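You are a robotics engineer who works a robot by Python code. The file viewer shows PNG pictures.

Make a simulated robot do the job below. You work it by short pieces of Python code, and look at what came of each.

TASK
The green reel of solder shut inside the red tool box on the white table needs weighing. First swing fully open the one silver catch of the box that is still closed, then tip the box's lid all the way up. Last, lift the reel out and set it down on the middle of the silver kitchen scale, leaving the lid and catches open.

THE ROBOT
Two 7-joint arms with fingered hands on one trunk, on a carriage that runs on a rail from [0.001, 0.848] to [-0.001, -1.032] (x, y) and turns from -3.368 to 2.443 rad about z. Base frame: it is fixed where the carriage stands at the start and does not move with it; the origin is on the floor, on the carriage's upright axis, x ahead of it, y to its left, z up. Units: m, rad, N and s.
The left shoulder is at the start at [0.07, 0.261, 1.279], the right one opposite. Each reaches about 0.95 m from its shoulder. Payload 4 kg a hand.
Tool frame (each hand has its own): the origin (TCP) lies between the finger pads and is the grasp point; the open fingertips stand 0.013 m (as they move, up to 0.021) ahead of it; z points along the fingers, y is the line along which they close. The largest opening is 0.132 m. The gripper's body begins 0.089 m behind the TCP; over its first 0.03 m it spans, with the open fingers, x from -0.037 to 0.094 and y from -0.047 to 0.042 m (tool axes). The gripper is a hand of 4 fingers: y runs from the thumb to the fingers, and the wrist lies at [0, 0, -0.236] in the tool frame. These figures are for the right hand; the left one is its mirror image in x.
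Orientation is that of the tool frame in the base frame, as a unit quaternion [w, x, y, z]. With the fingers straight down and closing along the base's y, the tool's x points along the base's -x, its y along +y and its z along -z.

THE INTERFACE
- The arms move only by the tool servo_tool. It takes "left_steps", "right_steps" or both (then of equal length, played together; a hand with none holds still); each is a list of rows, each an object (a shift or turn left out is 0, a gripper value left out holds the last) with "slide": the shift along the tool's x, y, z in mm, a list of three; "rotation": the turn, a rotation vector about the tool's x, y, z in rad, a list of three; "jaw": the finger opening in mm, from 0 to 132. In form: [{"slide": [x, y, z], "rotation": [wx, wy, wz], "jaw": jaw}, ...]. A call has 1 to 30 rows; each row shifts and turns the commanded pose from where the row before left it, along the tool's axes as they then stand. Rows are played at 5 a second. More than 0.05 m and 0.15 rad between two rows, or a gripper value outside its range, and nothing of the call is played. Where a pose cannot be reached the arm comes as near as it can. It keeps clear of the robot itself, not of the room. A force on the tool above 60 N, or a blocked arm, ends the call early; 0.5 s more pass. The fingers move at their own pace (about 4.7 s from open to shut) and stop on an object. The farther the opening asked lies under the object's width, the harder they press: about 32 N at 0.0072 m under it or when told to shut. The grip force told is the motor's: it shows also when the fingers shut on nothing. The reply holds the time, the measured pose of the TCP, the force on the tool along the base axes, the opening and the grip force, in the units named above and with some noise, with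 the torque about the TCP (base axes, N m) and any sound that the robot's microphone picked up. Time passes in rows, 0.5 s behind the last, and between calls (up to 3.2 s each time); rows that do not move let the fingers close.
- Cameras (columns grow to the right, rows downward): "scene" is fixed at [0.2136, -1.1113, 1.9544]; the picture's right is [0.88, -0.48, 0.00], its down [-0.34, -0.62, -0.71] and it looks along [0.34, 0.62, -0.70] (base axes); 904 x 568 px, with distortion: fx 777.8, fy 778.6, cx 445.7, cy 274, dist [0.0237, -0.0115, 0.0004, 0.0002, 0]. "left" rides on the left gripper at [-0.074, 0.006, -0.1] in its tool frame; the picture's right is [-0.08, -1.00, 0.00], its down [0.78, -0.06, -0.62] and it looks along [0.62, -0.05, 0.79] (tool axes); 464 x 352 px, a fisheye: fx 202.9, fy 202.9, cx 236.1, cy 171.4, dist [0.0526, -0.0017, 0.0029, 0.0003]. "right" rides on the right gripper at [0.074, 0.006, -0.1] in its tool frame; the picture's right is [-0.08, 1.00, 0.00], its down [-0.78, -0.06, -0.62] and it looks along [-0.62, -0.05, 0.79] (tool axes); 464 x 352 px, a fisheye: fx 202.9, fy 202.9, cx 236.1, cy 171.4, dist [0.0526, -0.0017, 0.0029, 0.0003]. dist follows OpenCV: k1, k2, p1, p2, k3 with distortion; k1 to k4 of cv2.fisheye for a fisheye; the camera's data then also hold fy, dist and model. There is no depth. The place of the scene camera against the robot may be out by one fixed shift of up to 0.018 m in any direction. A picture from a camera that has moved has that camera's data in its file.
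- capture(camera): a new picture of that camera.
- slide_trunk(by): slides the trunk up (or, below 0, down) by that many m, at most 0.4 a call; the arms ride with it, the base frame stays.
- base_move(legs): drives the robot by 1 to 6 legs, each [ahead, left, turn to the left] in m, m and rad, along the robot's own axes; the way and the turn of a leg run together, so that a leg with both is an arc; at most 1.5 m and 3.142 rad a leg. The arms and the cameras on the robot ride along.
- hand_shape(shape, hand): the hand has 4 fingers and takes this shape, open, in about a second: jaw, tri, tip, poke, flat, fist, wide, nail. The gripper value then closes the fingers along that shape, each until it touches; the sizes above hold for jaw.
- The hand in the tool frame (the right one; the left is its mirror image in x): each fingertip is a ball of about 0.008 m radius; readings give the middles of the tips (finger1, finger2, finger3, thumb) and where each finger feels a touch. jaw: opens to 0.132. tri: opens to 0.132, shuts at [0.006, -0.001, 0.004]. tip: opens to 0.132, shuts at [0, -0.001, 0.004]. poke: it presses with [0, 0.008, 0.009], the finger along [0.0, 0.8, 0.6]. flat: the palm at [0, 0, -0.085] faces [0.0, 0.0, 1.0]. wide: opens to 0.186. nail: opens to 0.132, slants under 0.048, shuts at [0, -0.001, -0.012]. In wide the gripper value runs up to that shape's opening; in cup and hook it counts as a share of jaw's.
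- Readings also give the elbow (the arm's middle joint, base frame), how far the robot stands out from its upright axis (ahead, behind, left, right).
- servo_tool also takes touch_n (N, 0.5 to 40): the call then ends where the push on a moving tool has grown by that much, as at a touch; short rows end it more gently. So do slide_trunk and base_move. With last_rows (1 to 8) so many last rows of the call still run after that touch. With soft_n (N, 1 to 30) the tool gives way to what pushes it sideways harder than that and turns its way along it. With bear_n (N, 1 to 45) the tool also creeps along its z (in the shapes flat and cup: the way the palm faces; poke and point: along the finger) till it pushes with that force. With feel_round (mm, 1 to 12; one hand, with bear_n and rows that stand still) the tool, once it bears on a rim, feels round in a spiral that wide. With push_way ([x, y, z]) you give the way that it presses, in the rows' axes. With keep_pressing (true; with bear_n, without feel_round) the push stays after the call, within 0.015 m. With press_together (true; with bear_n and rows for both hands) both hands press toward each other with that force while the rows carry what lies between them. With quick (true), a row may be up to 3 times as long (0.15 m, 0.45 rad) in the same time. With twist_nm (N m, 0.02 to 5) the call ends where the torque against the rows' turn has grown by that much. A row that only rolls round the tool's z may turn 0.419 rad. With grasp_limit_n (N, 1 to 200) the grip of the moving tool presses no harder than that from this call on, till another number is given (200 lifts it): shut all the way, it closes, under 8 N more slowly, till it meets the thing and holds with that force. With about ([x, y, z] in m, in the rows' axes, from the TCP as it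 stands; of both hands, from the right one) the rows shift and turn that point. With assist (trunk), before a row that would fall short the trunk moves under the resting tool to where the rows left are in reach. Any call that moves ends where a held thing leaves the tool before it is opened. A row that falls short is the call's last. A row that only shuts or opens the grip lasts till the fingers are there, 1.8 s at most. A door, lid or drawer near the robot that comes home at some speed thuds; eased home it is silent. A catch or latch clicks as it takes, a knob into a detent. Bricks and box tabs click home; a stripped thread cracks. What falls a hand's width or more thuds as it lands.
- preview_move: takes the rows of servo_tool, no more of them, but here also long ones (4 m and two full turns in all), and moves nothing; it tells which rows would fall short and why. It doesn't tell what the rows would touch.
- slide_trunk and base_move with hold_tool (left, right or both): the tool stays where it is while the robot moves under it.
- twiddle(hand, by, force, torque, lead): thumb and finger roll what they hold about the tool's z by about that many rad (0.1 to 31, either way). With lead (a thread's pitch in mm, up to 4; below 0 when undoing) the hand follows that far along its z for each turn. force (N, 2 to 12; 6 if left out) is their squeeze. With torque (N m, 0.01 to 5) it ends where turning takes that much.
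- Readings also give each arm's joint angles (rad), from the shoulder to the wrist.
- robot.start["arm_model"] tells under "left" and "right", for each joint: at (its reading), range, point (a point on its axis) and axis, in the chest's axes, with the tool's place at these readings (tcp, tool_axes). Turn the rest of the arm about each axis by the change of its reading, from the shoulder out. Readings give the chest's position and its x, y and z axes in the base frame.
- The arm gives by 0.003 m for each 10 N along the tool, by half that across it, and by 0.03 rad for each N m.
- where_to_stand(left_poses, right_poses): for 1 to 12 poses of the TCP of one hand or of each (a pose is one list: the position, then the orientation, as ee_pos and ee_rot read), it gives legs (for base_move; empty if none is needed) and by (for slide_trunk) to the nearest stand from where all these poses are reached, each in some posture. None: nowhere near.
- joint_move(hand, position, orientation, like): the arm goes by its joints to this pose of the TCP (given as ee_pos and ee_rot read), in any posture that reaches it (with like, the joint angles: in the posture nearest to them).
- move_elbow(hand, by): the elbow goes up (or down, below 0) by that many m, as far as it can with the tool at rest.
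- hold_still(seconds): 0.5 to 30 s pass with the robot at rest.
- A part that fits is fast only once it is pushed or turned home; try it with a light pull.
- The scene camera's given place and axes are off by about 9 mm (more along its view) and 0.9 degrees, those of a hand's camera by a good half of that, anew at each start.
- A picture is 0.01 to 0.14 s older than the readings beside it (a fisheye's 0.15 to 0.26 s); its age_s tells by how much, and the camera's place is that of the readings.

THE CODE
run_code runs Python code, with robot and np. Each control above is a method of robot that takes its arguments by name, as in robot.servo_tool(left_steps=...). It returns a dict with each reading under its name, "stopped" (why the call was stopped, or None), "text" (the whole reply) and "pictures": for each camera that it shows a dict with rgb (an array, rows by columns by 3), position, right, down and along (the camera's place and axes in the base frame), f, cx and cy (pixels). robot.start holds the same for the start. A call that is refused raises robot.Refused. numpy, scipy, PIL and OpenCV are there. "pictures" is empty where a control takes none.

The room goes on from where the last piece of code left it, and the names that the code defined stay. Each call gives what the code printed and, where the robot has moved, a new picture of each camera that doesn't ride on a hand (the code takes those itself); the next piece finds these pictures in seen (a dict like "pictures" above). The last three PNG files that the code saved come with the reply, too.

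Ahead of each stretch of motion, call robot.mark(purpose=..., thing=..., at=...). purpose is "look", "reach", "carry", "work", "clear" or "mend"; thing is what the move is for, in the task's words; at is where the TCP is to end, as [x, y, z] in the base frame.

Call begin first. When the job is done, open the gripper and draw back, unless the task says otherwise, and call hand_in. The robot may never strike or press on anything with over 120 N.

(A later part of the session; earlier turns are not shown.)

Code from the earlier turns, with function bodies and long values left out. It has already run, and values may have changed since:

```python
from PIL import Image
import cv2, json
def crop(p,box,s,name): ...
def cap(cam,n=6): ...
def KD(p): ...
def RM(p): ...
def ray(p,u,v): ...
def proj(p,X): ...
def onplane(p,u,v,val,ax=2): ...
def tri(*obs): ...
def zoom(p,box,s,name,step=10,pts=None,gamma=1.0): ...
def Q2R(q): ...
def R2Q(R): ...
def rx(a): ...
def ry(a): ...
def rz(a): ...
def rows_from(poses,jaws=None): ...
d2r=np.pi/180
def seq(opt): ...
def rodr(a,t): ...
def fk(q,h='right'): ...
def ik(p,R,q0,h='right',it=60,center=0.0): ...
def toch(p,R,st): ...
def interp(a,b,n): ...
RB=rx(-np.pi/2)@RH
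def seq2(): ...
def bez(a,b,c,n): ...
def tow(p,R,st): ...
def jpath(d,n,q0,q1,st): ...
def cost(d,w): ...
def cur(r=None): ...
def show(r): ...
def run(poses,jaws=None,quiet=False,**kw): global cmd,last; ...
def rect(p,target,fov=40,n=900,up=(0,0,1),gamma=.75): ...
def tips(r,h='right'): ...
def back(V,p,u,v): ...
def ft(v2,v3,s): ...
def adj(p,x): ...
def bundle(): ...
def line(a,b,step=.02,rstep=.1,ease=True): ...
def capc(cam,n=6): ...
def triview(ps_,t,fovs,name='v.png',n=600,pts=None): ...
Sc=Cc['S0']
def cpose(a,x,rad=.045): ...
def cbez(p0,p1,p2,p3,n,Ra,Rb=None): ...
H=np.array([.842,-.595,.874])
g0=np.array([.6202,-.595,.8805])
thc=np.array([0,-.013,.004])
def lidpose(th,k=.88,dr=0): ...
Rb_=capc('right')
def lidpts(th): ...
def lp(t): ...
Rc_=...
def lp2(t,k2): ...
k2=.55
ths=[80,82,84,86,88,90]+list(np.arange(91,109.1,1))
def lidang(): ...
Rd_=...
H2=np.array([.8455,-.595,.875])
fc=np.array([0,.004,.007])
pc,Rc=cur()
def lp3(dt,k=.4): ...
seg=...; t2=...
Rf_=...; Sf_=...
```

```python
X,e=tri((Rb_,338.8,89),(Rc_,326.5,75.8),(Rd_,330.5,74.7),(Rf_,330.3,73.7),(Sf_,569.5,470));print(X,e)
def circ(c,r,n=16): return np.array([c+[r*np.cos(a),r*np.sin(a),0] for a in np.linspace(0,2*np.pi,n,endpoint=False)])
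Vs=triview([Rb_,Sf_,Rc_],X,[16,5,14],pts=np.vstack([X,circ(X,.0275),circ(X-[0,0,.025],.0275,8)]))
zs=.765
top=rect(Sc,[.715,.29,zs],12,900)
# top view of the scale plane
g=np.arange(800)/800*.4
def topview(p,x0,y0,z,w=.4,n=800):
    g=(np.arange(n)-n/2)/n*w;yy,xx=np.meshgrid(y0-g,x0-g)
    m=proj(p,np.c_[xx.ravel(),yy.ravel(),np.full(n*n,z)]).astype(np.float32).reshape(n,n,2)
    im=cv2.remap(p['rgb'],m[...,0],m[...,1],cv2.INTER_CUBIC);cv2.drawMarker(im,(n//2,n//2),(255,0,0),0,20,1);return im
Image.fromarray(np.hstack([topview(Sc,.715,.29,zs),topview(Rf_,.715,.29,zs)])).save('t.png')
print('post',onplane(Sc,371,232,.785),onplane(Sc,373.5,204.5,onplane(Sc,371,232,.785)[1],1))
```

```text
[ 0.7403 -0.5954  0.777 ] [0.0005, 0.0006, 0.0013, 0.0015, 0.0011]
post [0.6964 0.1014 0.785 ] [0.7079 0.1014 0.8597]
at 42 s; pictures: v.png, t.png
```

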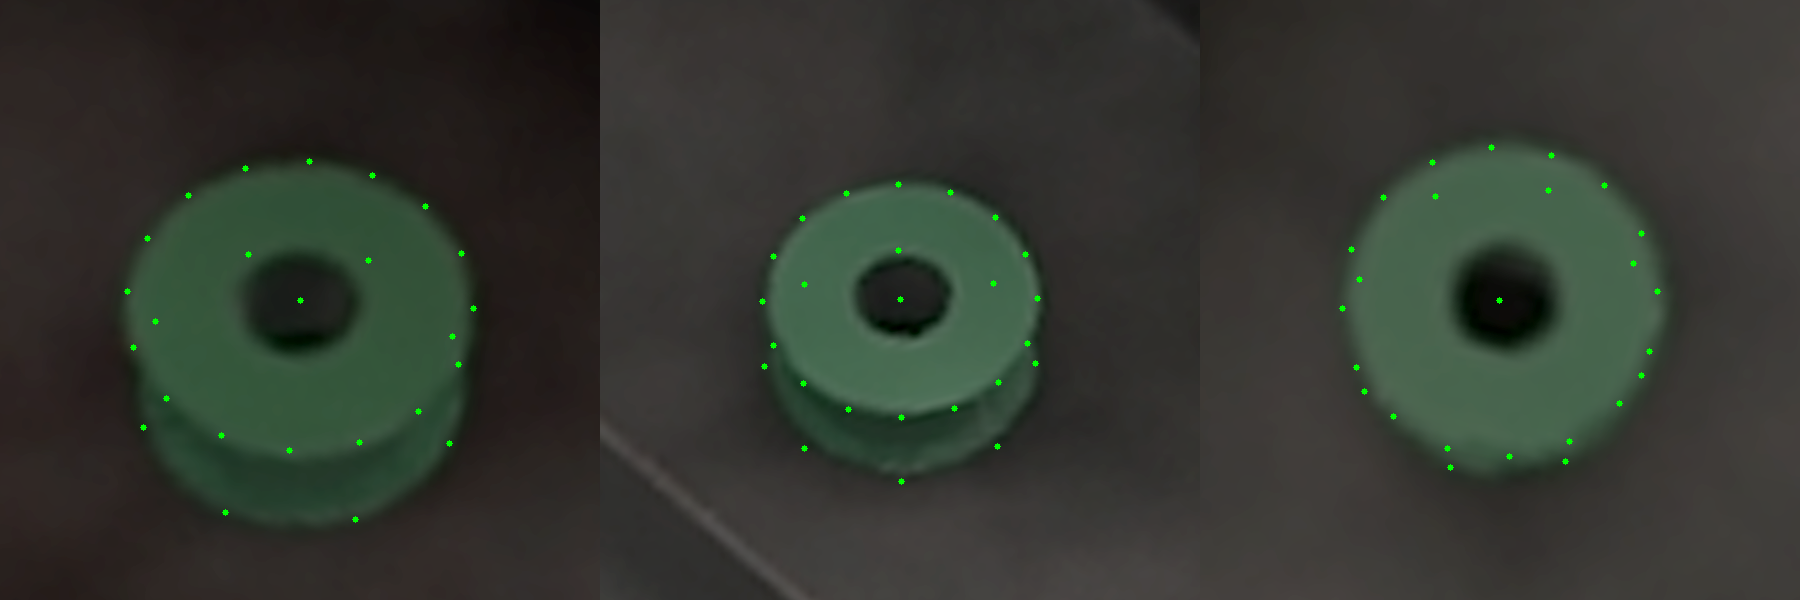

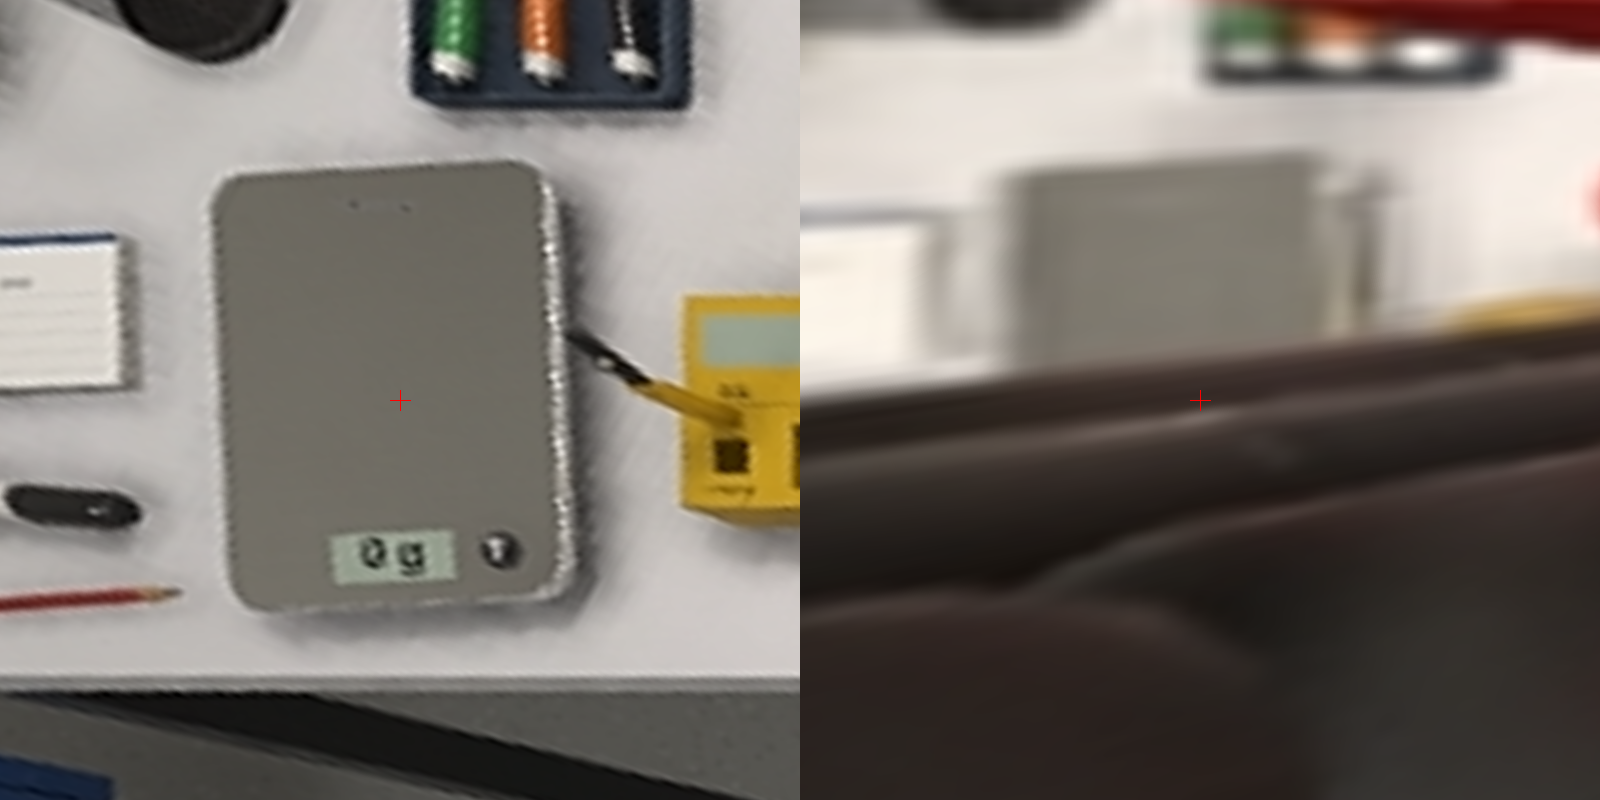

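```python
RD=ry(np.pi/2)@RB
pc,Rc=cur()
seg=[(pc,Rc),(pc+[-.002,0,.001],Rc),(pc+[-.003,0,.002],Rc),(pc+[-.004,0,.004],Rc),(pc+[-.005,0,.012],Rc),(pc+[-.009,0,.024],Rc)]
seg+=cbez(pc+[-.02,0,.032],[.76,-.595,1.15],[.740,-.5955,1.08],[.740,-.5955,.84],14,Rc,RD)
jw=[25,25,25,30,40]+[82]*15
rw=rows_from(seg);print(len(rw),max(np.linalg.norm(x['slide']) for x in rw))
for p,R in seg[5:13]:print(p)
t2=robot.preview_move(right_steps=rows_from(seg+[(np.array([.74,-.5955,.77]),RD),(np.array([.74,-.5955,.96]),RD)]))['text'].split('\n')[0];print(t2)
if 'every row' in t2:
    robot.mark(purpose='reach',thing='green reel of solder',at=[.74,-.5955,.77])
    r=run(seg,jw)
    Rg=capc('right');Sg=capc('scene');Lg=capc('left')
    zoom(Rg,(0,0,464,352),3,'h.png',step=20,pts=proj(Rg,np.vstack([X,circ(X,.0275)])));
    Vs=triview([Sg,Lg],[.74,-.595,.85],[25,40],n=800)
```

```text
20 39.567738729110474
[ 0.9035 -0.5952  1.1124]
[ 0.8925 -0.5952  1.1204]
[ 0.876  -0.5952  1.1237]
[ 0.8563 -0.5952  1.1262]
[ 0.8353 -0.5952  1.1266]
[ 0.8148 -0.5952  1.1234]
[ 0.7959 -0.5952  1.1154]
[ 0.7797 -0.5952  1.1015]
right hand would fall short: row 21 (row 21: joint 1 at its end (1 is at the shoulder); short by 0.042 m and 0.0 rad; another posture of the arm reaches the last pose; with assist the robot looks for a place from which the rows are in reach)
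at 42 s; pictures: scene
```

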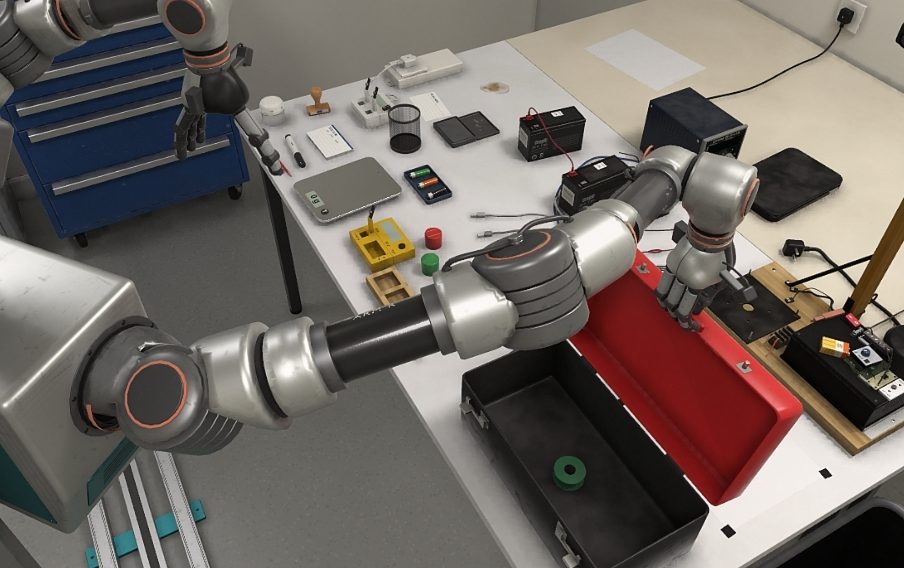

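```python
seg=seg[:6]+cbez(pc+[-.02,0,.032],[.78,-.595,1.14],[.740,-.5955,1.10],[.740,-.5955,.96],10,Rc,RD)
jw=[25,25,25,30,40]+[82]*11
t2=robot.preview_move(right_steps=rows_from(seg+[(np.array([.74,-.5955,z]),RD) for z in (.93,.895,1.0,1.08)]))['text'].split('\n')[0];print(t2)
if 'every row' in t2:
    robot.mark(purpose='clear',thing="tool box's lid",at=seg[5][0].tolist())
    robot.mark(purpose='reach',thing='green reel of solder',at=[.74,-.5955,.77])
    r=run(seg,jw)
    Rg=capc('right');Sg=capc('scene');Lg=capc('left')
    zoom(Rg,(0,0,464,352),3,'h.png',step=20,pts=proj(Rg,np.vstack([X,circ(X,.0275)])));
    Vs=triview([Sg,Lg],[.74,-.595,.95],[30,50],n=800)
```

```text
every row is in reach
t: 45.4
right_ee_pos: [0.7394, -0.595, 0.958]
right_ee_rot: [-0.001, 0.707, -0.707, 0.001]
right_ft_force: [0.2, -0.4, 0.2]
right_moment: [0.04, 0.0, -0.04]
right_width: 0.08
right_gripper_force: 0.0
right_shape: jaw
right_fingertips: [[0.0232, 0.0489, 0.005], [-0.0002, 0.0478, 0.0055], [-0.0228, 0.05, 0.0048], [0.0006, -0.0498, 0.0045]]
right_joint angles: [-0.639, 1.747, 0.274, 1.843, 1.611, -1.175, -2.133]
right_elbow: [0.4952, -0.8022, 1.3197]
right joints allow a turn about the tool's z of: [5.76, -0.873]
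chest position: [-0.0009, -0.3944, 1.279]
at 45 s; pictures: scene, h.png, v.png
```

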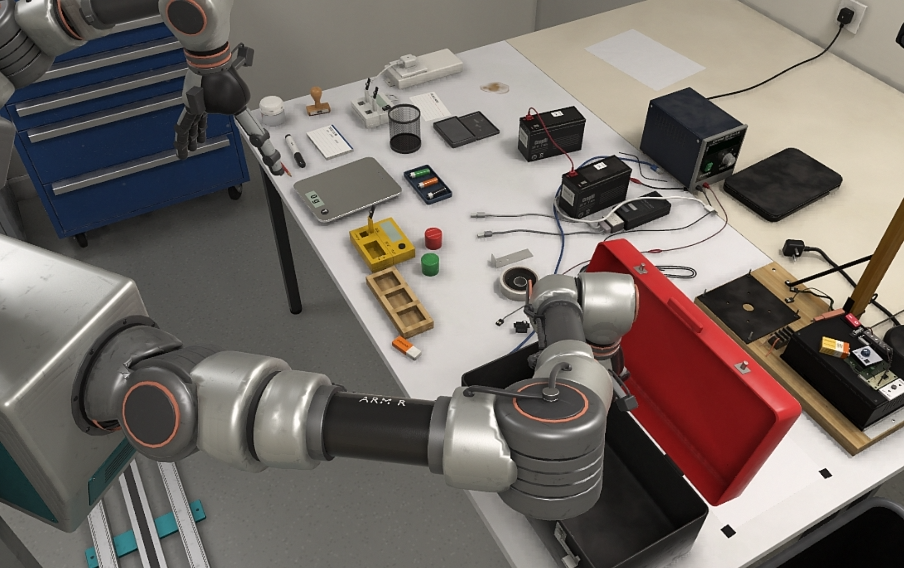

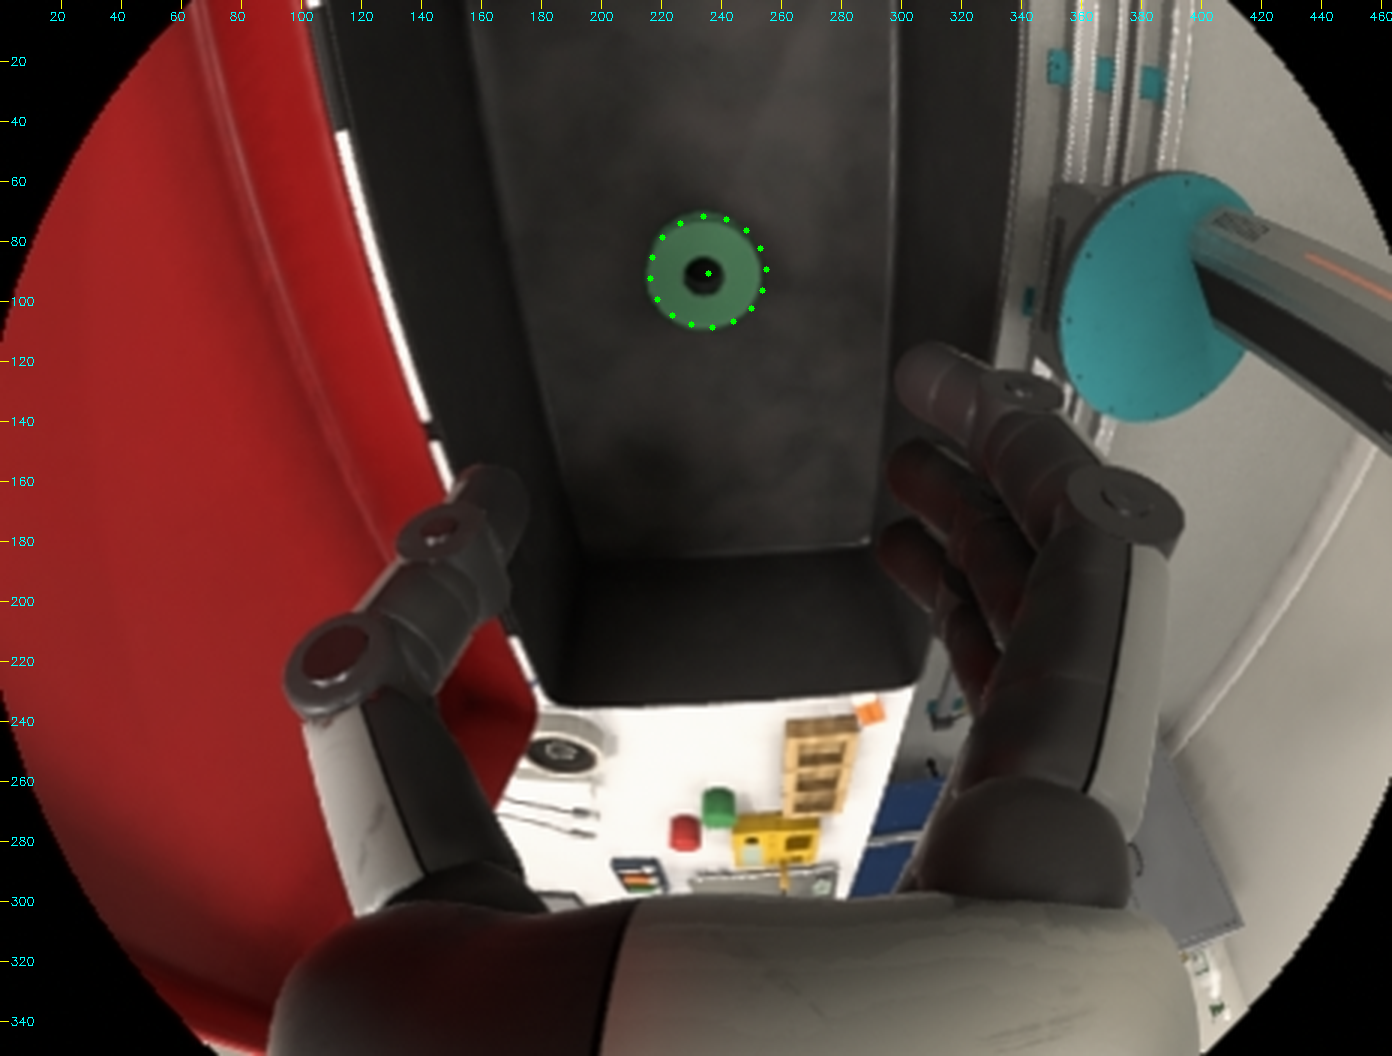

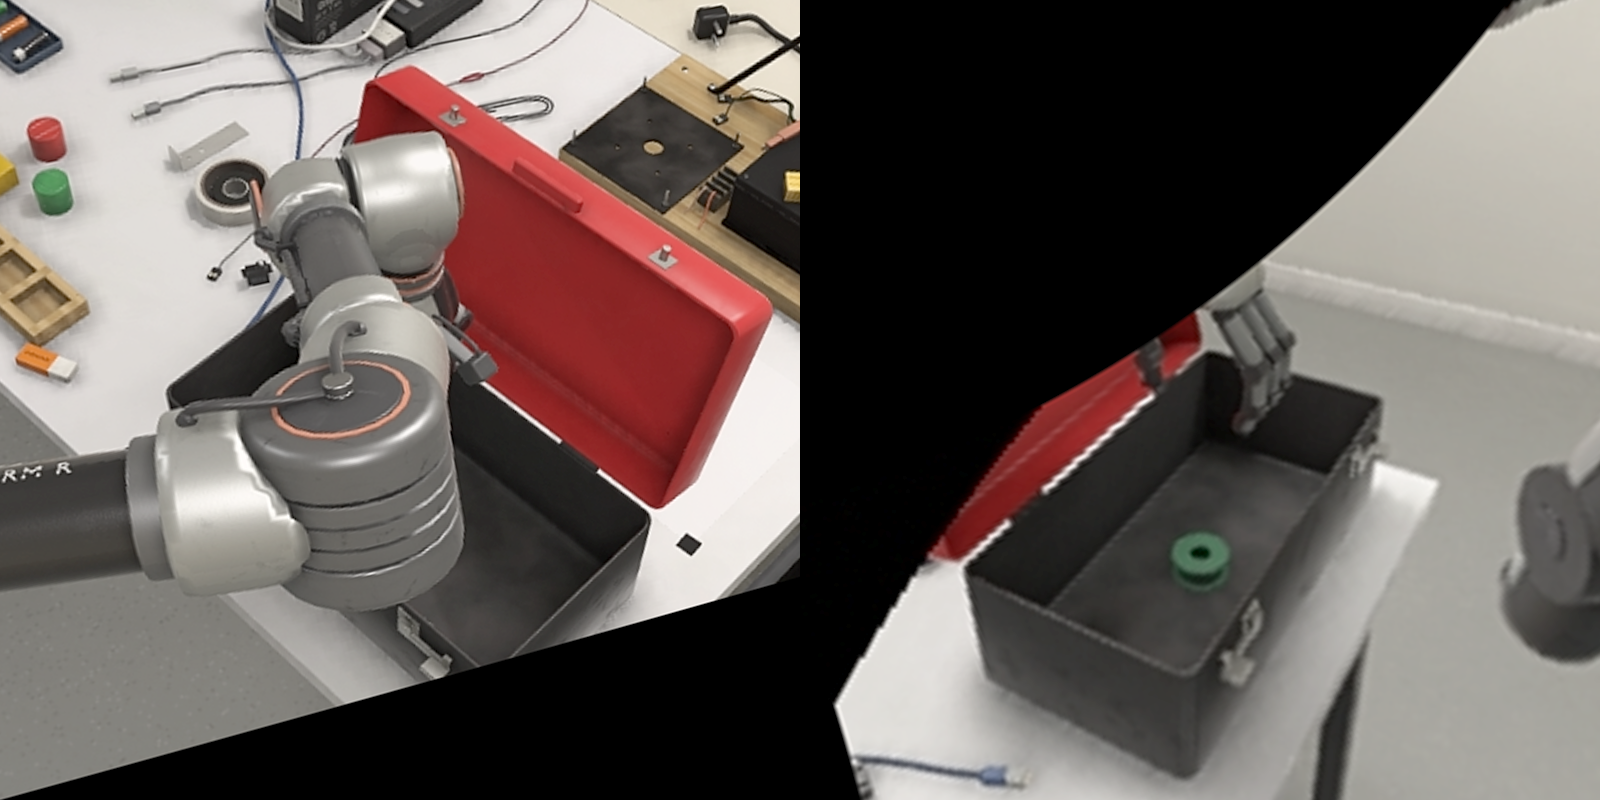

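```python
r=robot.slide_trunk(by=-.13);last=r;show(r)
Rh=capc('right');Sh=capc('scene');Lh=capc('left')
zoom(Rh,(0,0,464,352),3,'h.png',step=20,pts=proj(Rh,np.vstack([X,circ(X,.0275),tips(last)])));
print(tri((Vs[1],400.5,552),(Rg,234.2,91.2),(Rb_,338.8,89),(Sf_,569.5,470)))
```

```text
t: 47.5
right_ee_pos: [0.7402, -0.5951, 0.8295]
right_ee_rot: [-0.002, 0.707, -0.707, 0.001]
right_ft_force: [1.1, 0.4, 0.8]
right_moment: [-0.01, 0.01, 0.02]
right_width: 0.08
right_gripper_force: 0.1
right_shape: jaw
right_fingertips: [[0.0232, 0.0489, 0.005], [-0.0002, 0.0478, 0.0055], [-0.0228, 0.05, 0.0048], [0.0006, -0.0498, 0.0045]]
right_joint angles: [-0.653, 1.74, 0.297, 1.841, 1.606, -1.183, -2.135]
right_elbow: [0.4933, -0.8013, 1.1905]
chest position: [-0.002, -0.3934, 1.1485]
(array([ 0.7409, -0.5957,  0.7762]), [0.001, 0.0017, 0.0006, 0.0005])
at 48 s; pictures: scene, h.png
```

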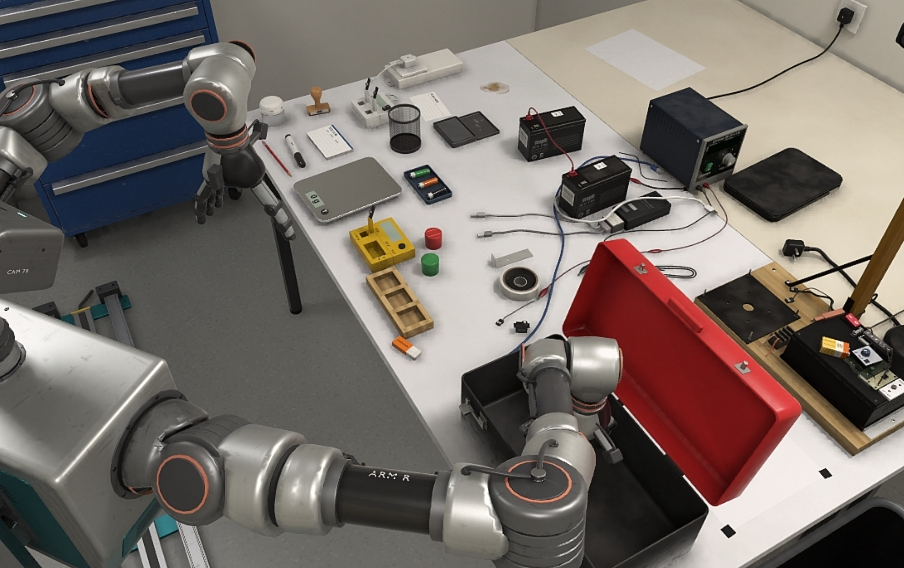

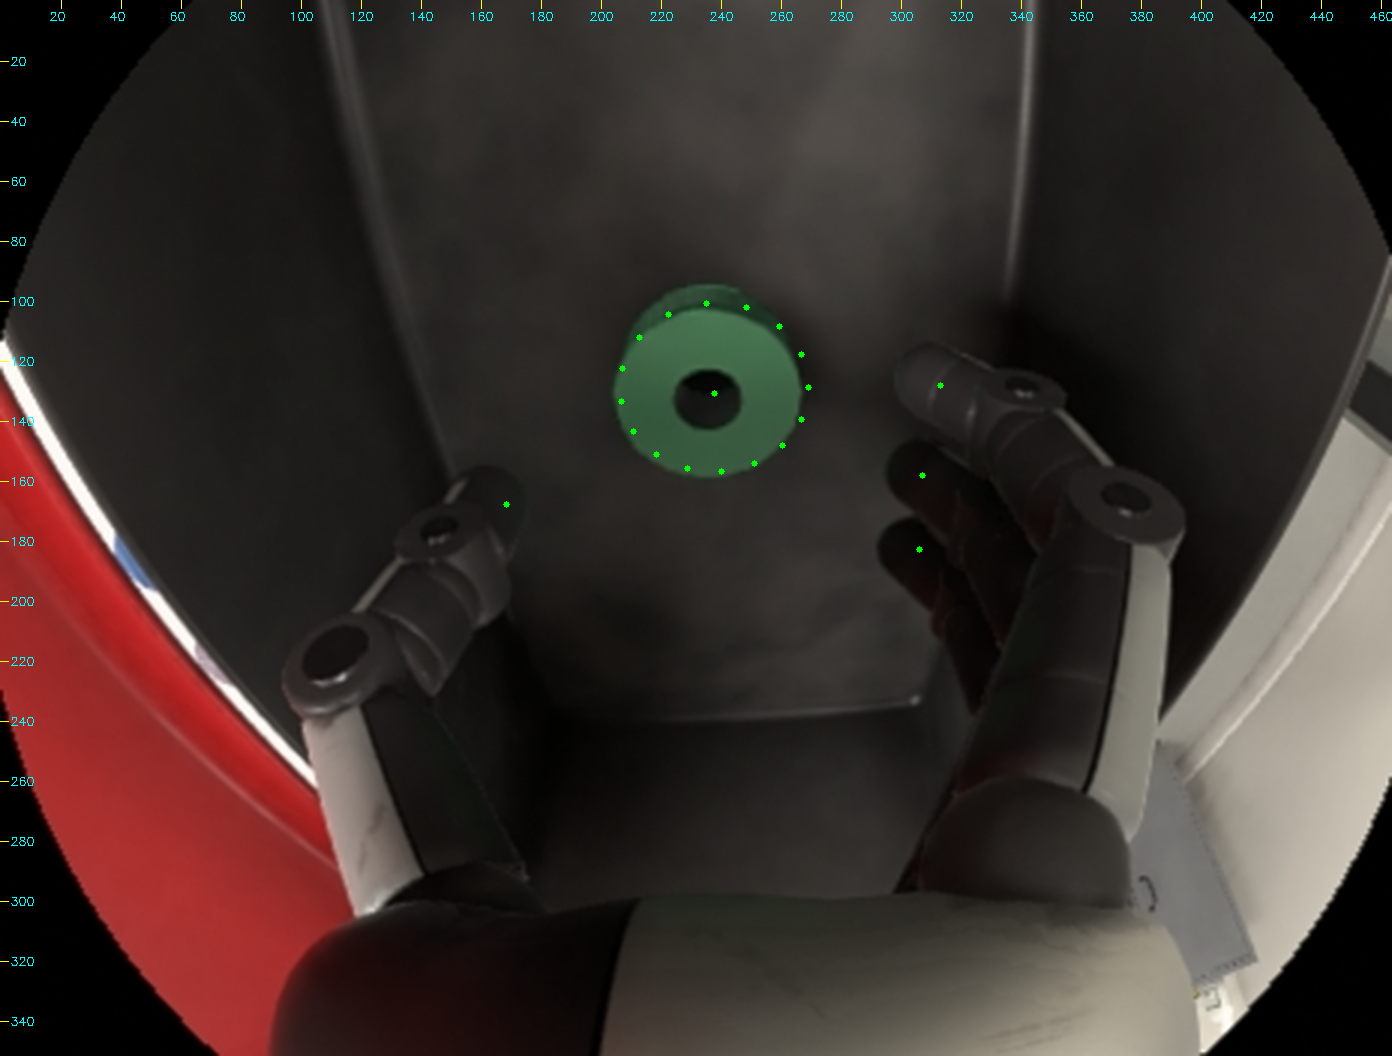

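```python
pc,Rc=cur();G=np.array([.7418,-.5945,.771])
seg=[(pc,Rc)]+[(pc+(G-pc)*s,RD) for s in (.2,.48,.72,.88,.97,1)]+[(G,RD)]*3
r=run(seg,[80,80,80,78,74,70,0,0,0],grasp_limit_n=14)
Ri=capc('right');Si=capc('scene')
zoom(Ri,(60,60,420,310),4,'h.png',step=20,pts=proj(Ri,np.vstack([X,tips(last)])),gamma=.7);
```

```text
t: 51.9
right_ee_pos: [0.7405, -0.5936, 0.7708]
right_ee_rot: [0.0, 0.707, -0.707, -0.005]
right_ft_force: [-0.4, -0.5, 0.5]
right_mean force: [0.17, -0.27, 0.55]
right_moment: [-0.01, 0.04, 0.03]
right_width: 0.0359
right_gripper_force: 10.5
right_shape: jaw
right_fingertips: [[0.0228, 0.0199, 0.0054], [0.0006, 0.0279, 0.0057], [-0.0227, 0.0218, 0.0053], [-0.0011, -0.0292, 0.0022]]
right_touch: [[0.0181, 0.0177, 0.0141], [-0.0012, 0.0222, 0.0053], [-0.0182, 0.0214, 0.0141], [-0.0005, -0.024, -0.0002]]
right_joint angles: [-0.887, 1.84, 0.311, 1.777, 1.644, -0.958, -2.138]
right_elbow: [0.5166, -0.7736, 1.1962]
right joints allow a turn about the tool's z of: [5.76, -0.873]
chest position: [-0.0018, -0.3933, 1.1485]
at 52 s; pictures: scene, h.png
```

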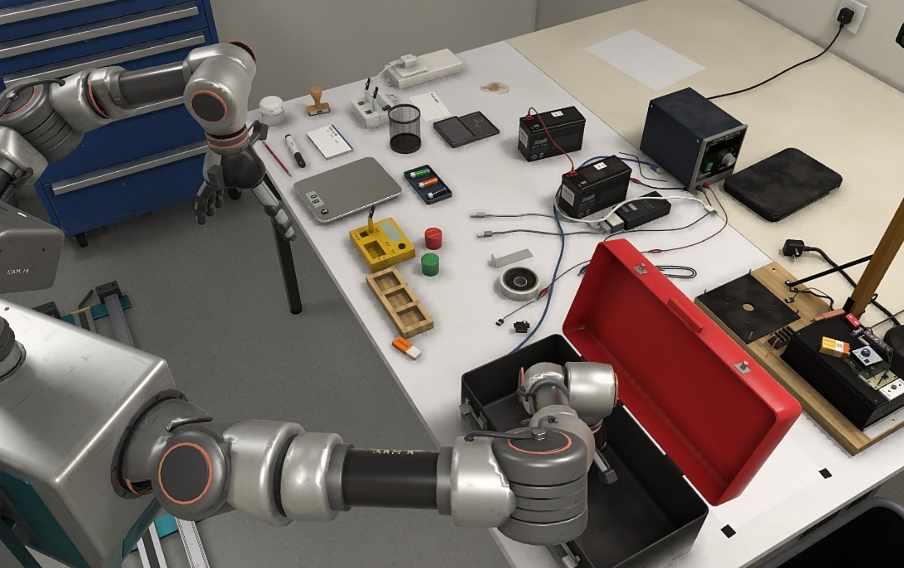

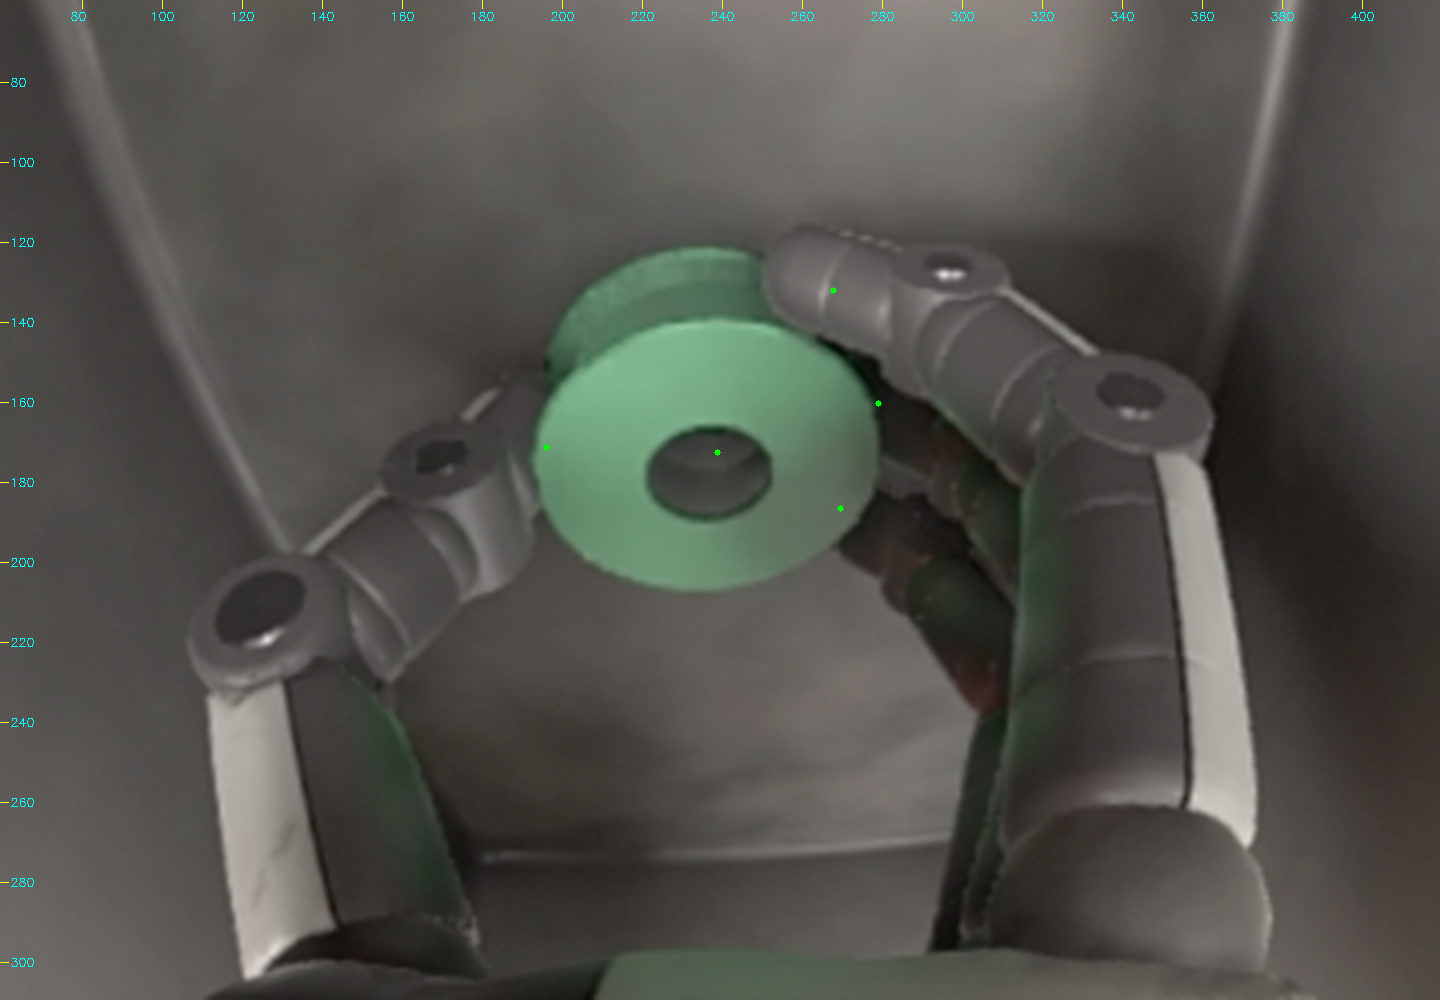

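```python
print('cabinet',onplane(Sc,235,198,0),onplane(Sc,82,246,0))
robot.mark(purpose='carry',thing='green reel of solder',at=[.726,.297,.785])
pc,Rc=cur();T=np.array([.727,-.594,.955])
s=np.arange(1,9)/8;s=.25*s+.75*(3*s**2-2*s**3)
seg=[(pc,Rc)]+[(pc+(T-pc)*np.array([t*t,t,t]),RD) for t in s]
r=run(seg)
Rj=capc('right');Sj=capc('scene');Lj=capc('left')
zoom(Rj,(0,0,464,352),3,'h.png',step=20,gamma=.7);
Vs=triview([Sj,Lj],cur()[0],[20,25],n=700)
```

```text
cabinet [0.6373 1.3515 0.    ] [0.065 1.354 0.   ]
t: 53.8
right_ee_pos: [0.7278, -0.5925, 0.9538]
right_ee_rot: [-0.001, -0.707, 0.707, -0.004]
right_ft_force: [-0.3, 0.3, -2.0]
right_moment: [0.02, 0.0, 0.01]
right_width: 0.0339
right_gripper_force: 13.7
right_shape: jaw
right_fingertips: [[0.0235, 0.0189, 0.0063], [-0.0001, 0.0282, 0.005], [-0.0227, 0.0218, 0.0053], [0.0002, -0.0288, 0.0025]]
right_touch: [[0.018, 0.0178, 0.0154], [-0.0011, 0.0229, 0.0046], [-0.018, 0.0214, 0.014], [-0.0011, -0.0237, 0.0013]]
right_joint angles: [-0.251, 1.632, 0.318, 1.918, 1.642, -1.614, -2.11]
right_elbow: [0.4715, -0.8258, 1.1727]
right joints allow a turn about the tool's z of: [5.061, -0.873]
chest position: [-0.0017, -0.3934, 1.1485]
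at 54 s; pictures: scene, h.png, v.png
```

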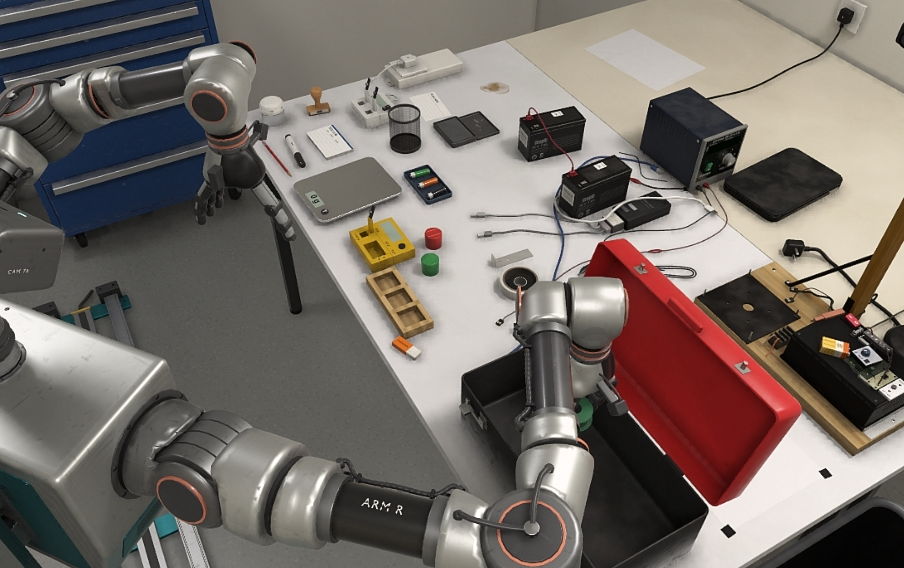

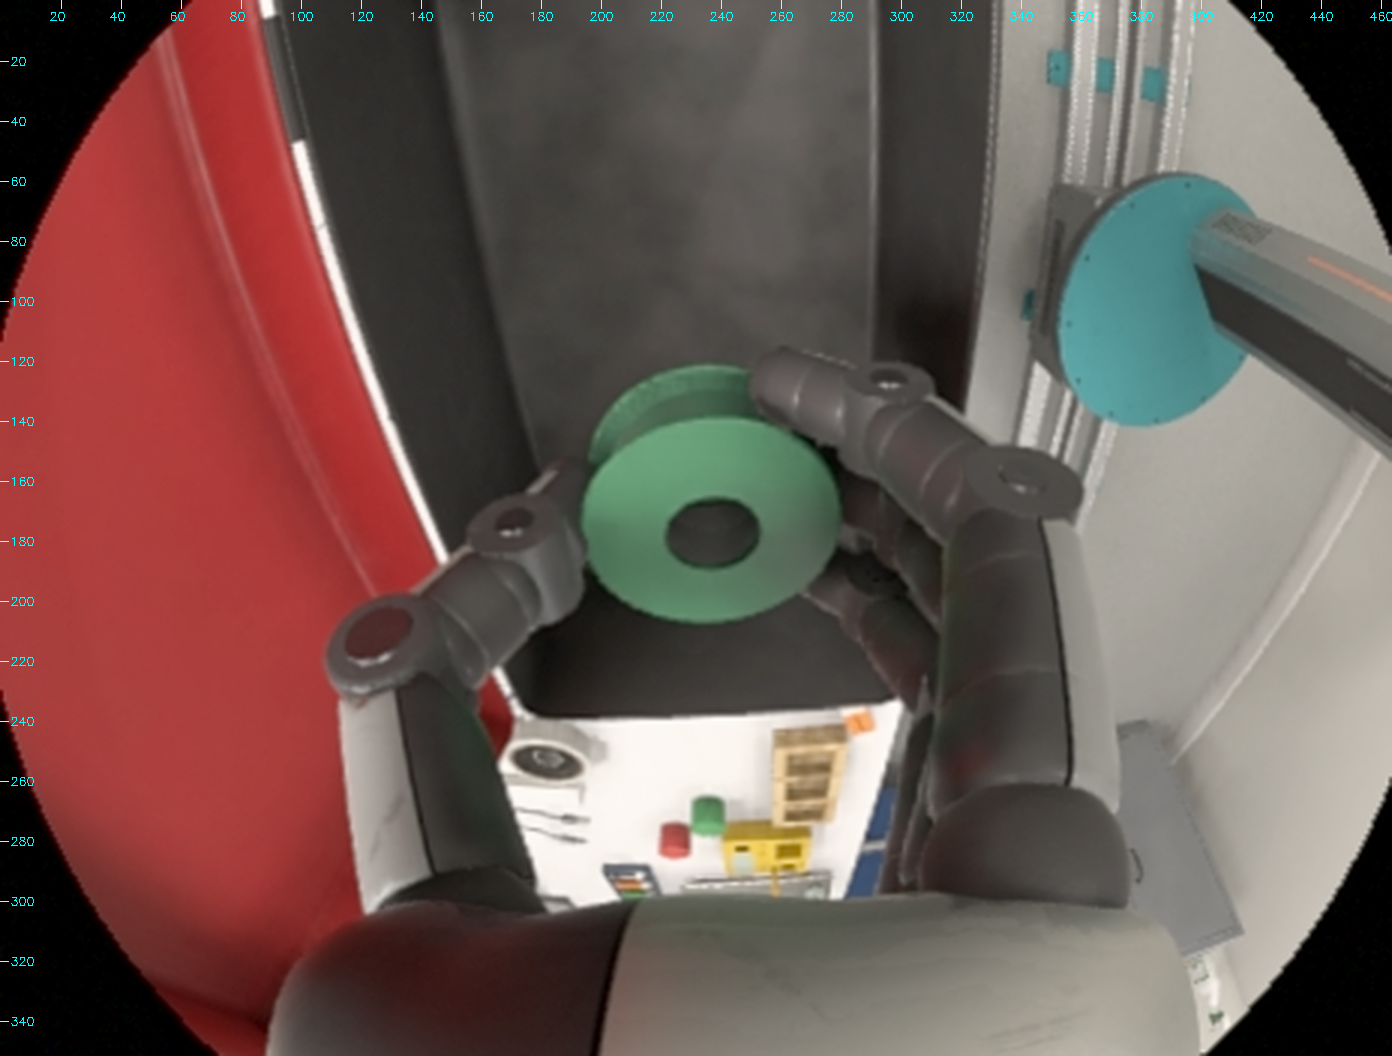

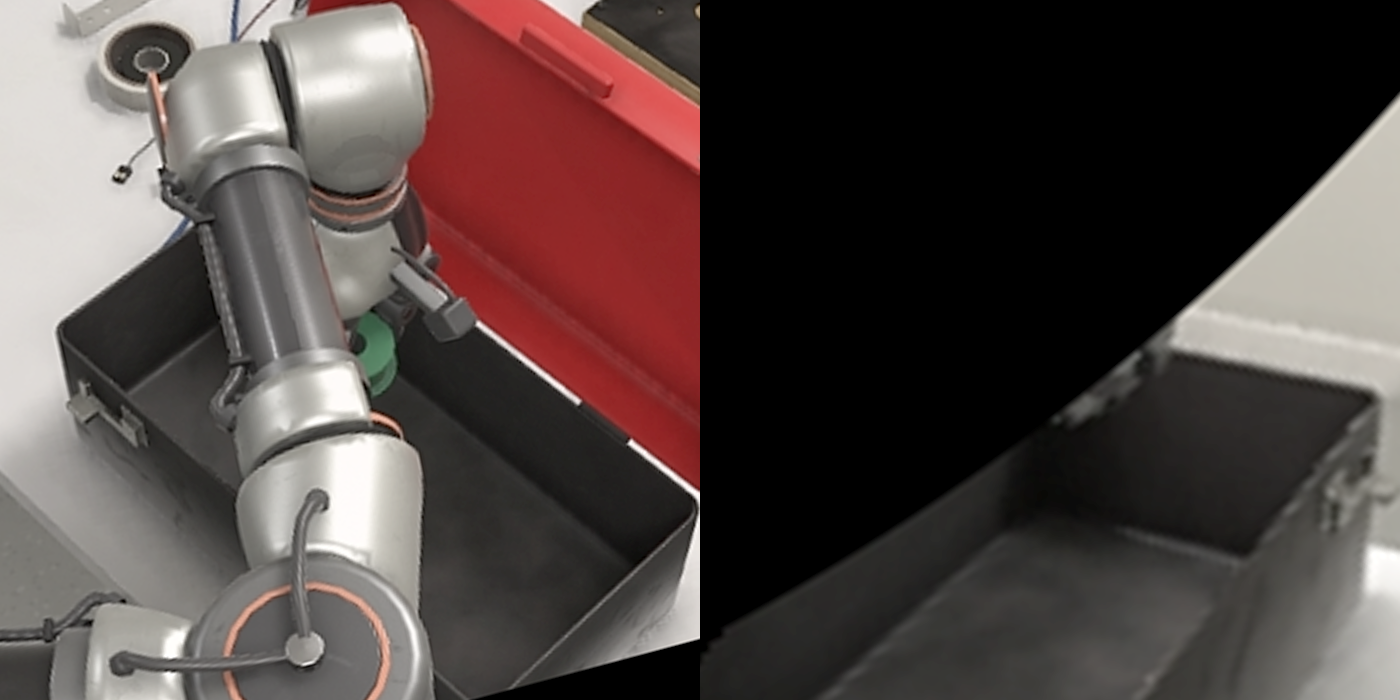

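```python
h=.666;dy=.885
r=robot.base_move(legs=[[dy*np.sin(h),dy*np.cos(h),0]]);last=r;show(r)
Rk=capc('right');Sk=capc('scene');Lk=capc('left')
zoom(Rk,(0,0,464,352),3,'h.png',step=20);
Image.fromarray(np.hstack([topview(p,.724,.297,.765,n=600) for p in (Sc,Rk,Lk)])).save('t.png')
```

```text
t: 59.0
right_ee_pos: [0.7277, 0.2893, 0.9537]
right_ee_rot: [-0.001, -0.706, 0.708, -0.003]
right_ft_force: [-0.9, -0.1, -1.6]
right_moment: [0.0, 0.0, -0.02]
right_width: 0.0346
right_gripper_force: 13.9
right_shape: jaw
right_fingertips: [[0.0235, 0.0189, 0.0063], [0.0004, 0.0277, 0.0053], [-0.0227, 0.0218, 0.0053], [-0.0002, -0.0289, 0.0036]]
right_touch: [[0.0181, 0.0176, 0.0137], [-0.0008, 0.0219, 0.0048], [-0.0179, 0.0213, 0.0136], [-0.0012, -0.0243, 0.0004]]
right_joint angles: [-0.251, 1.632, 0.318, 1.918, 1.642, -1.616, -2.11]
right_elbow: [0.475, 0.0598, 1.1711]
chest position: [0.0007, 0.4889, 1.1495]
at 59 s; pictures: scene, h.png, t.png
```

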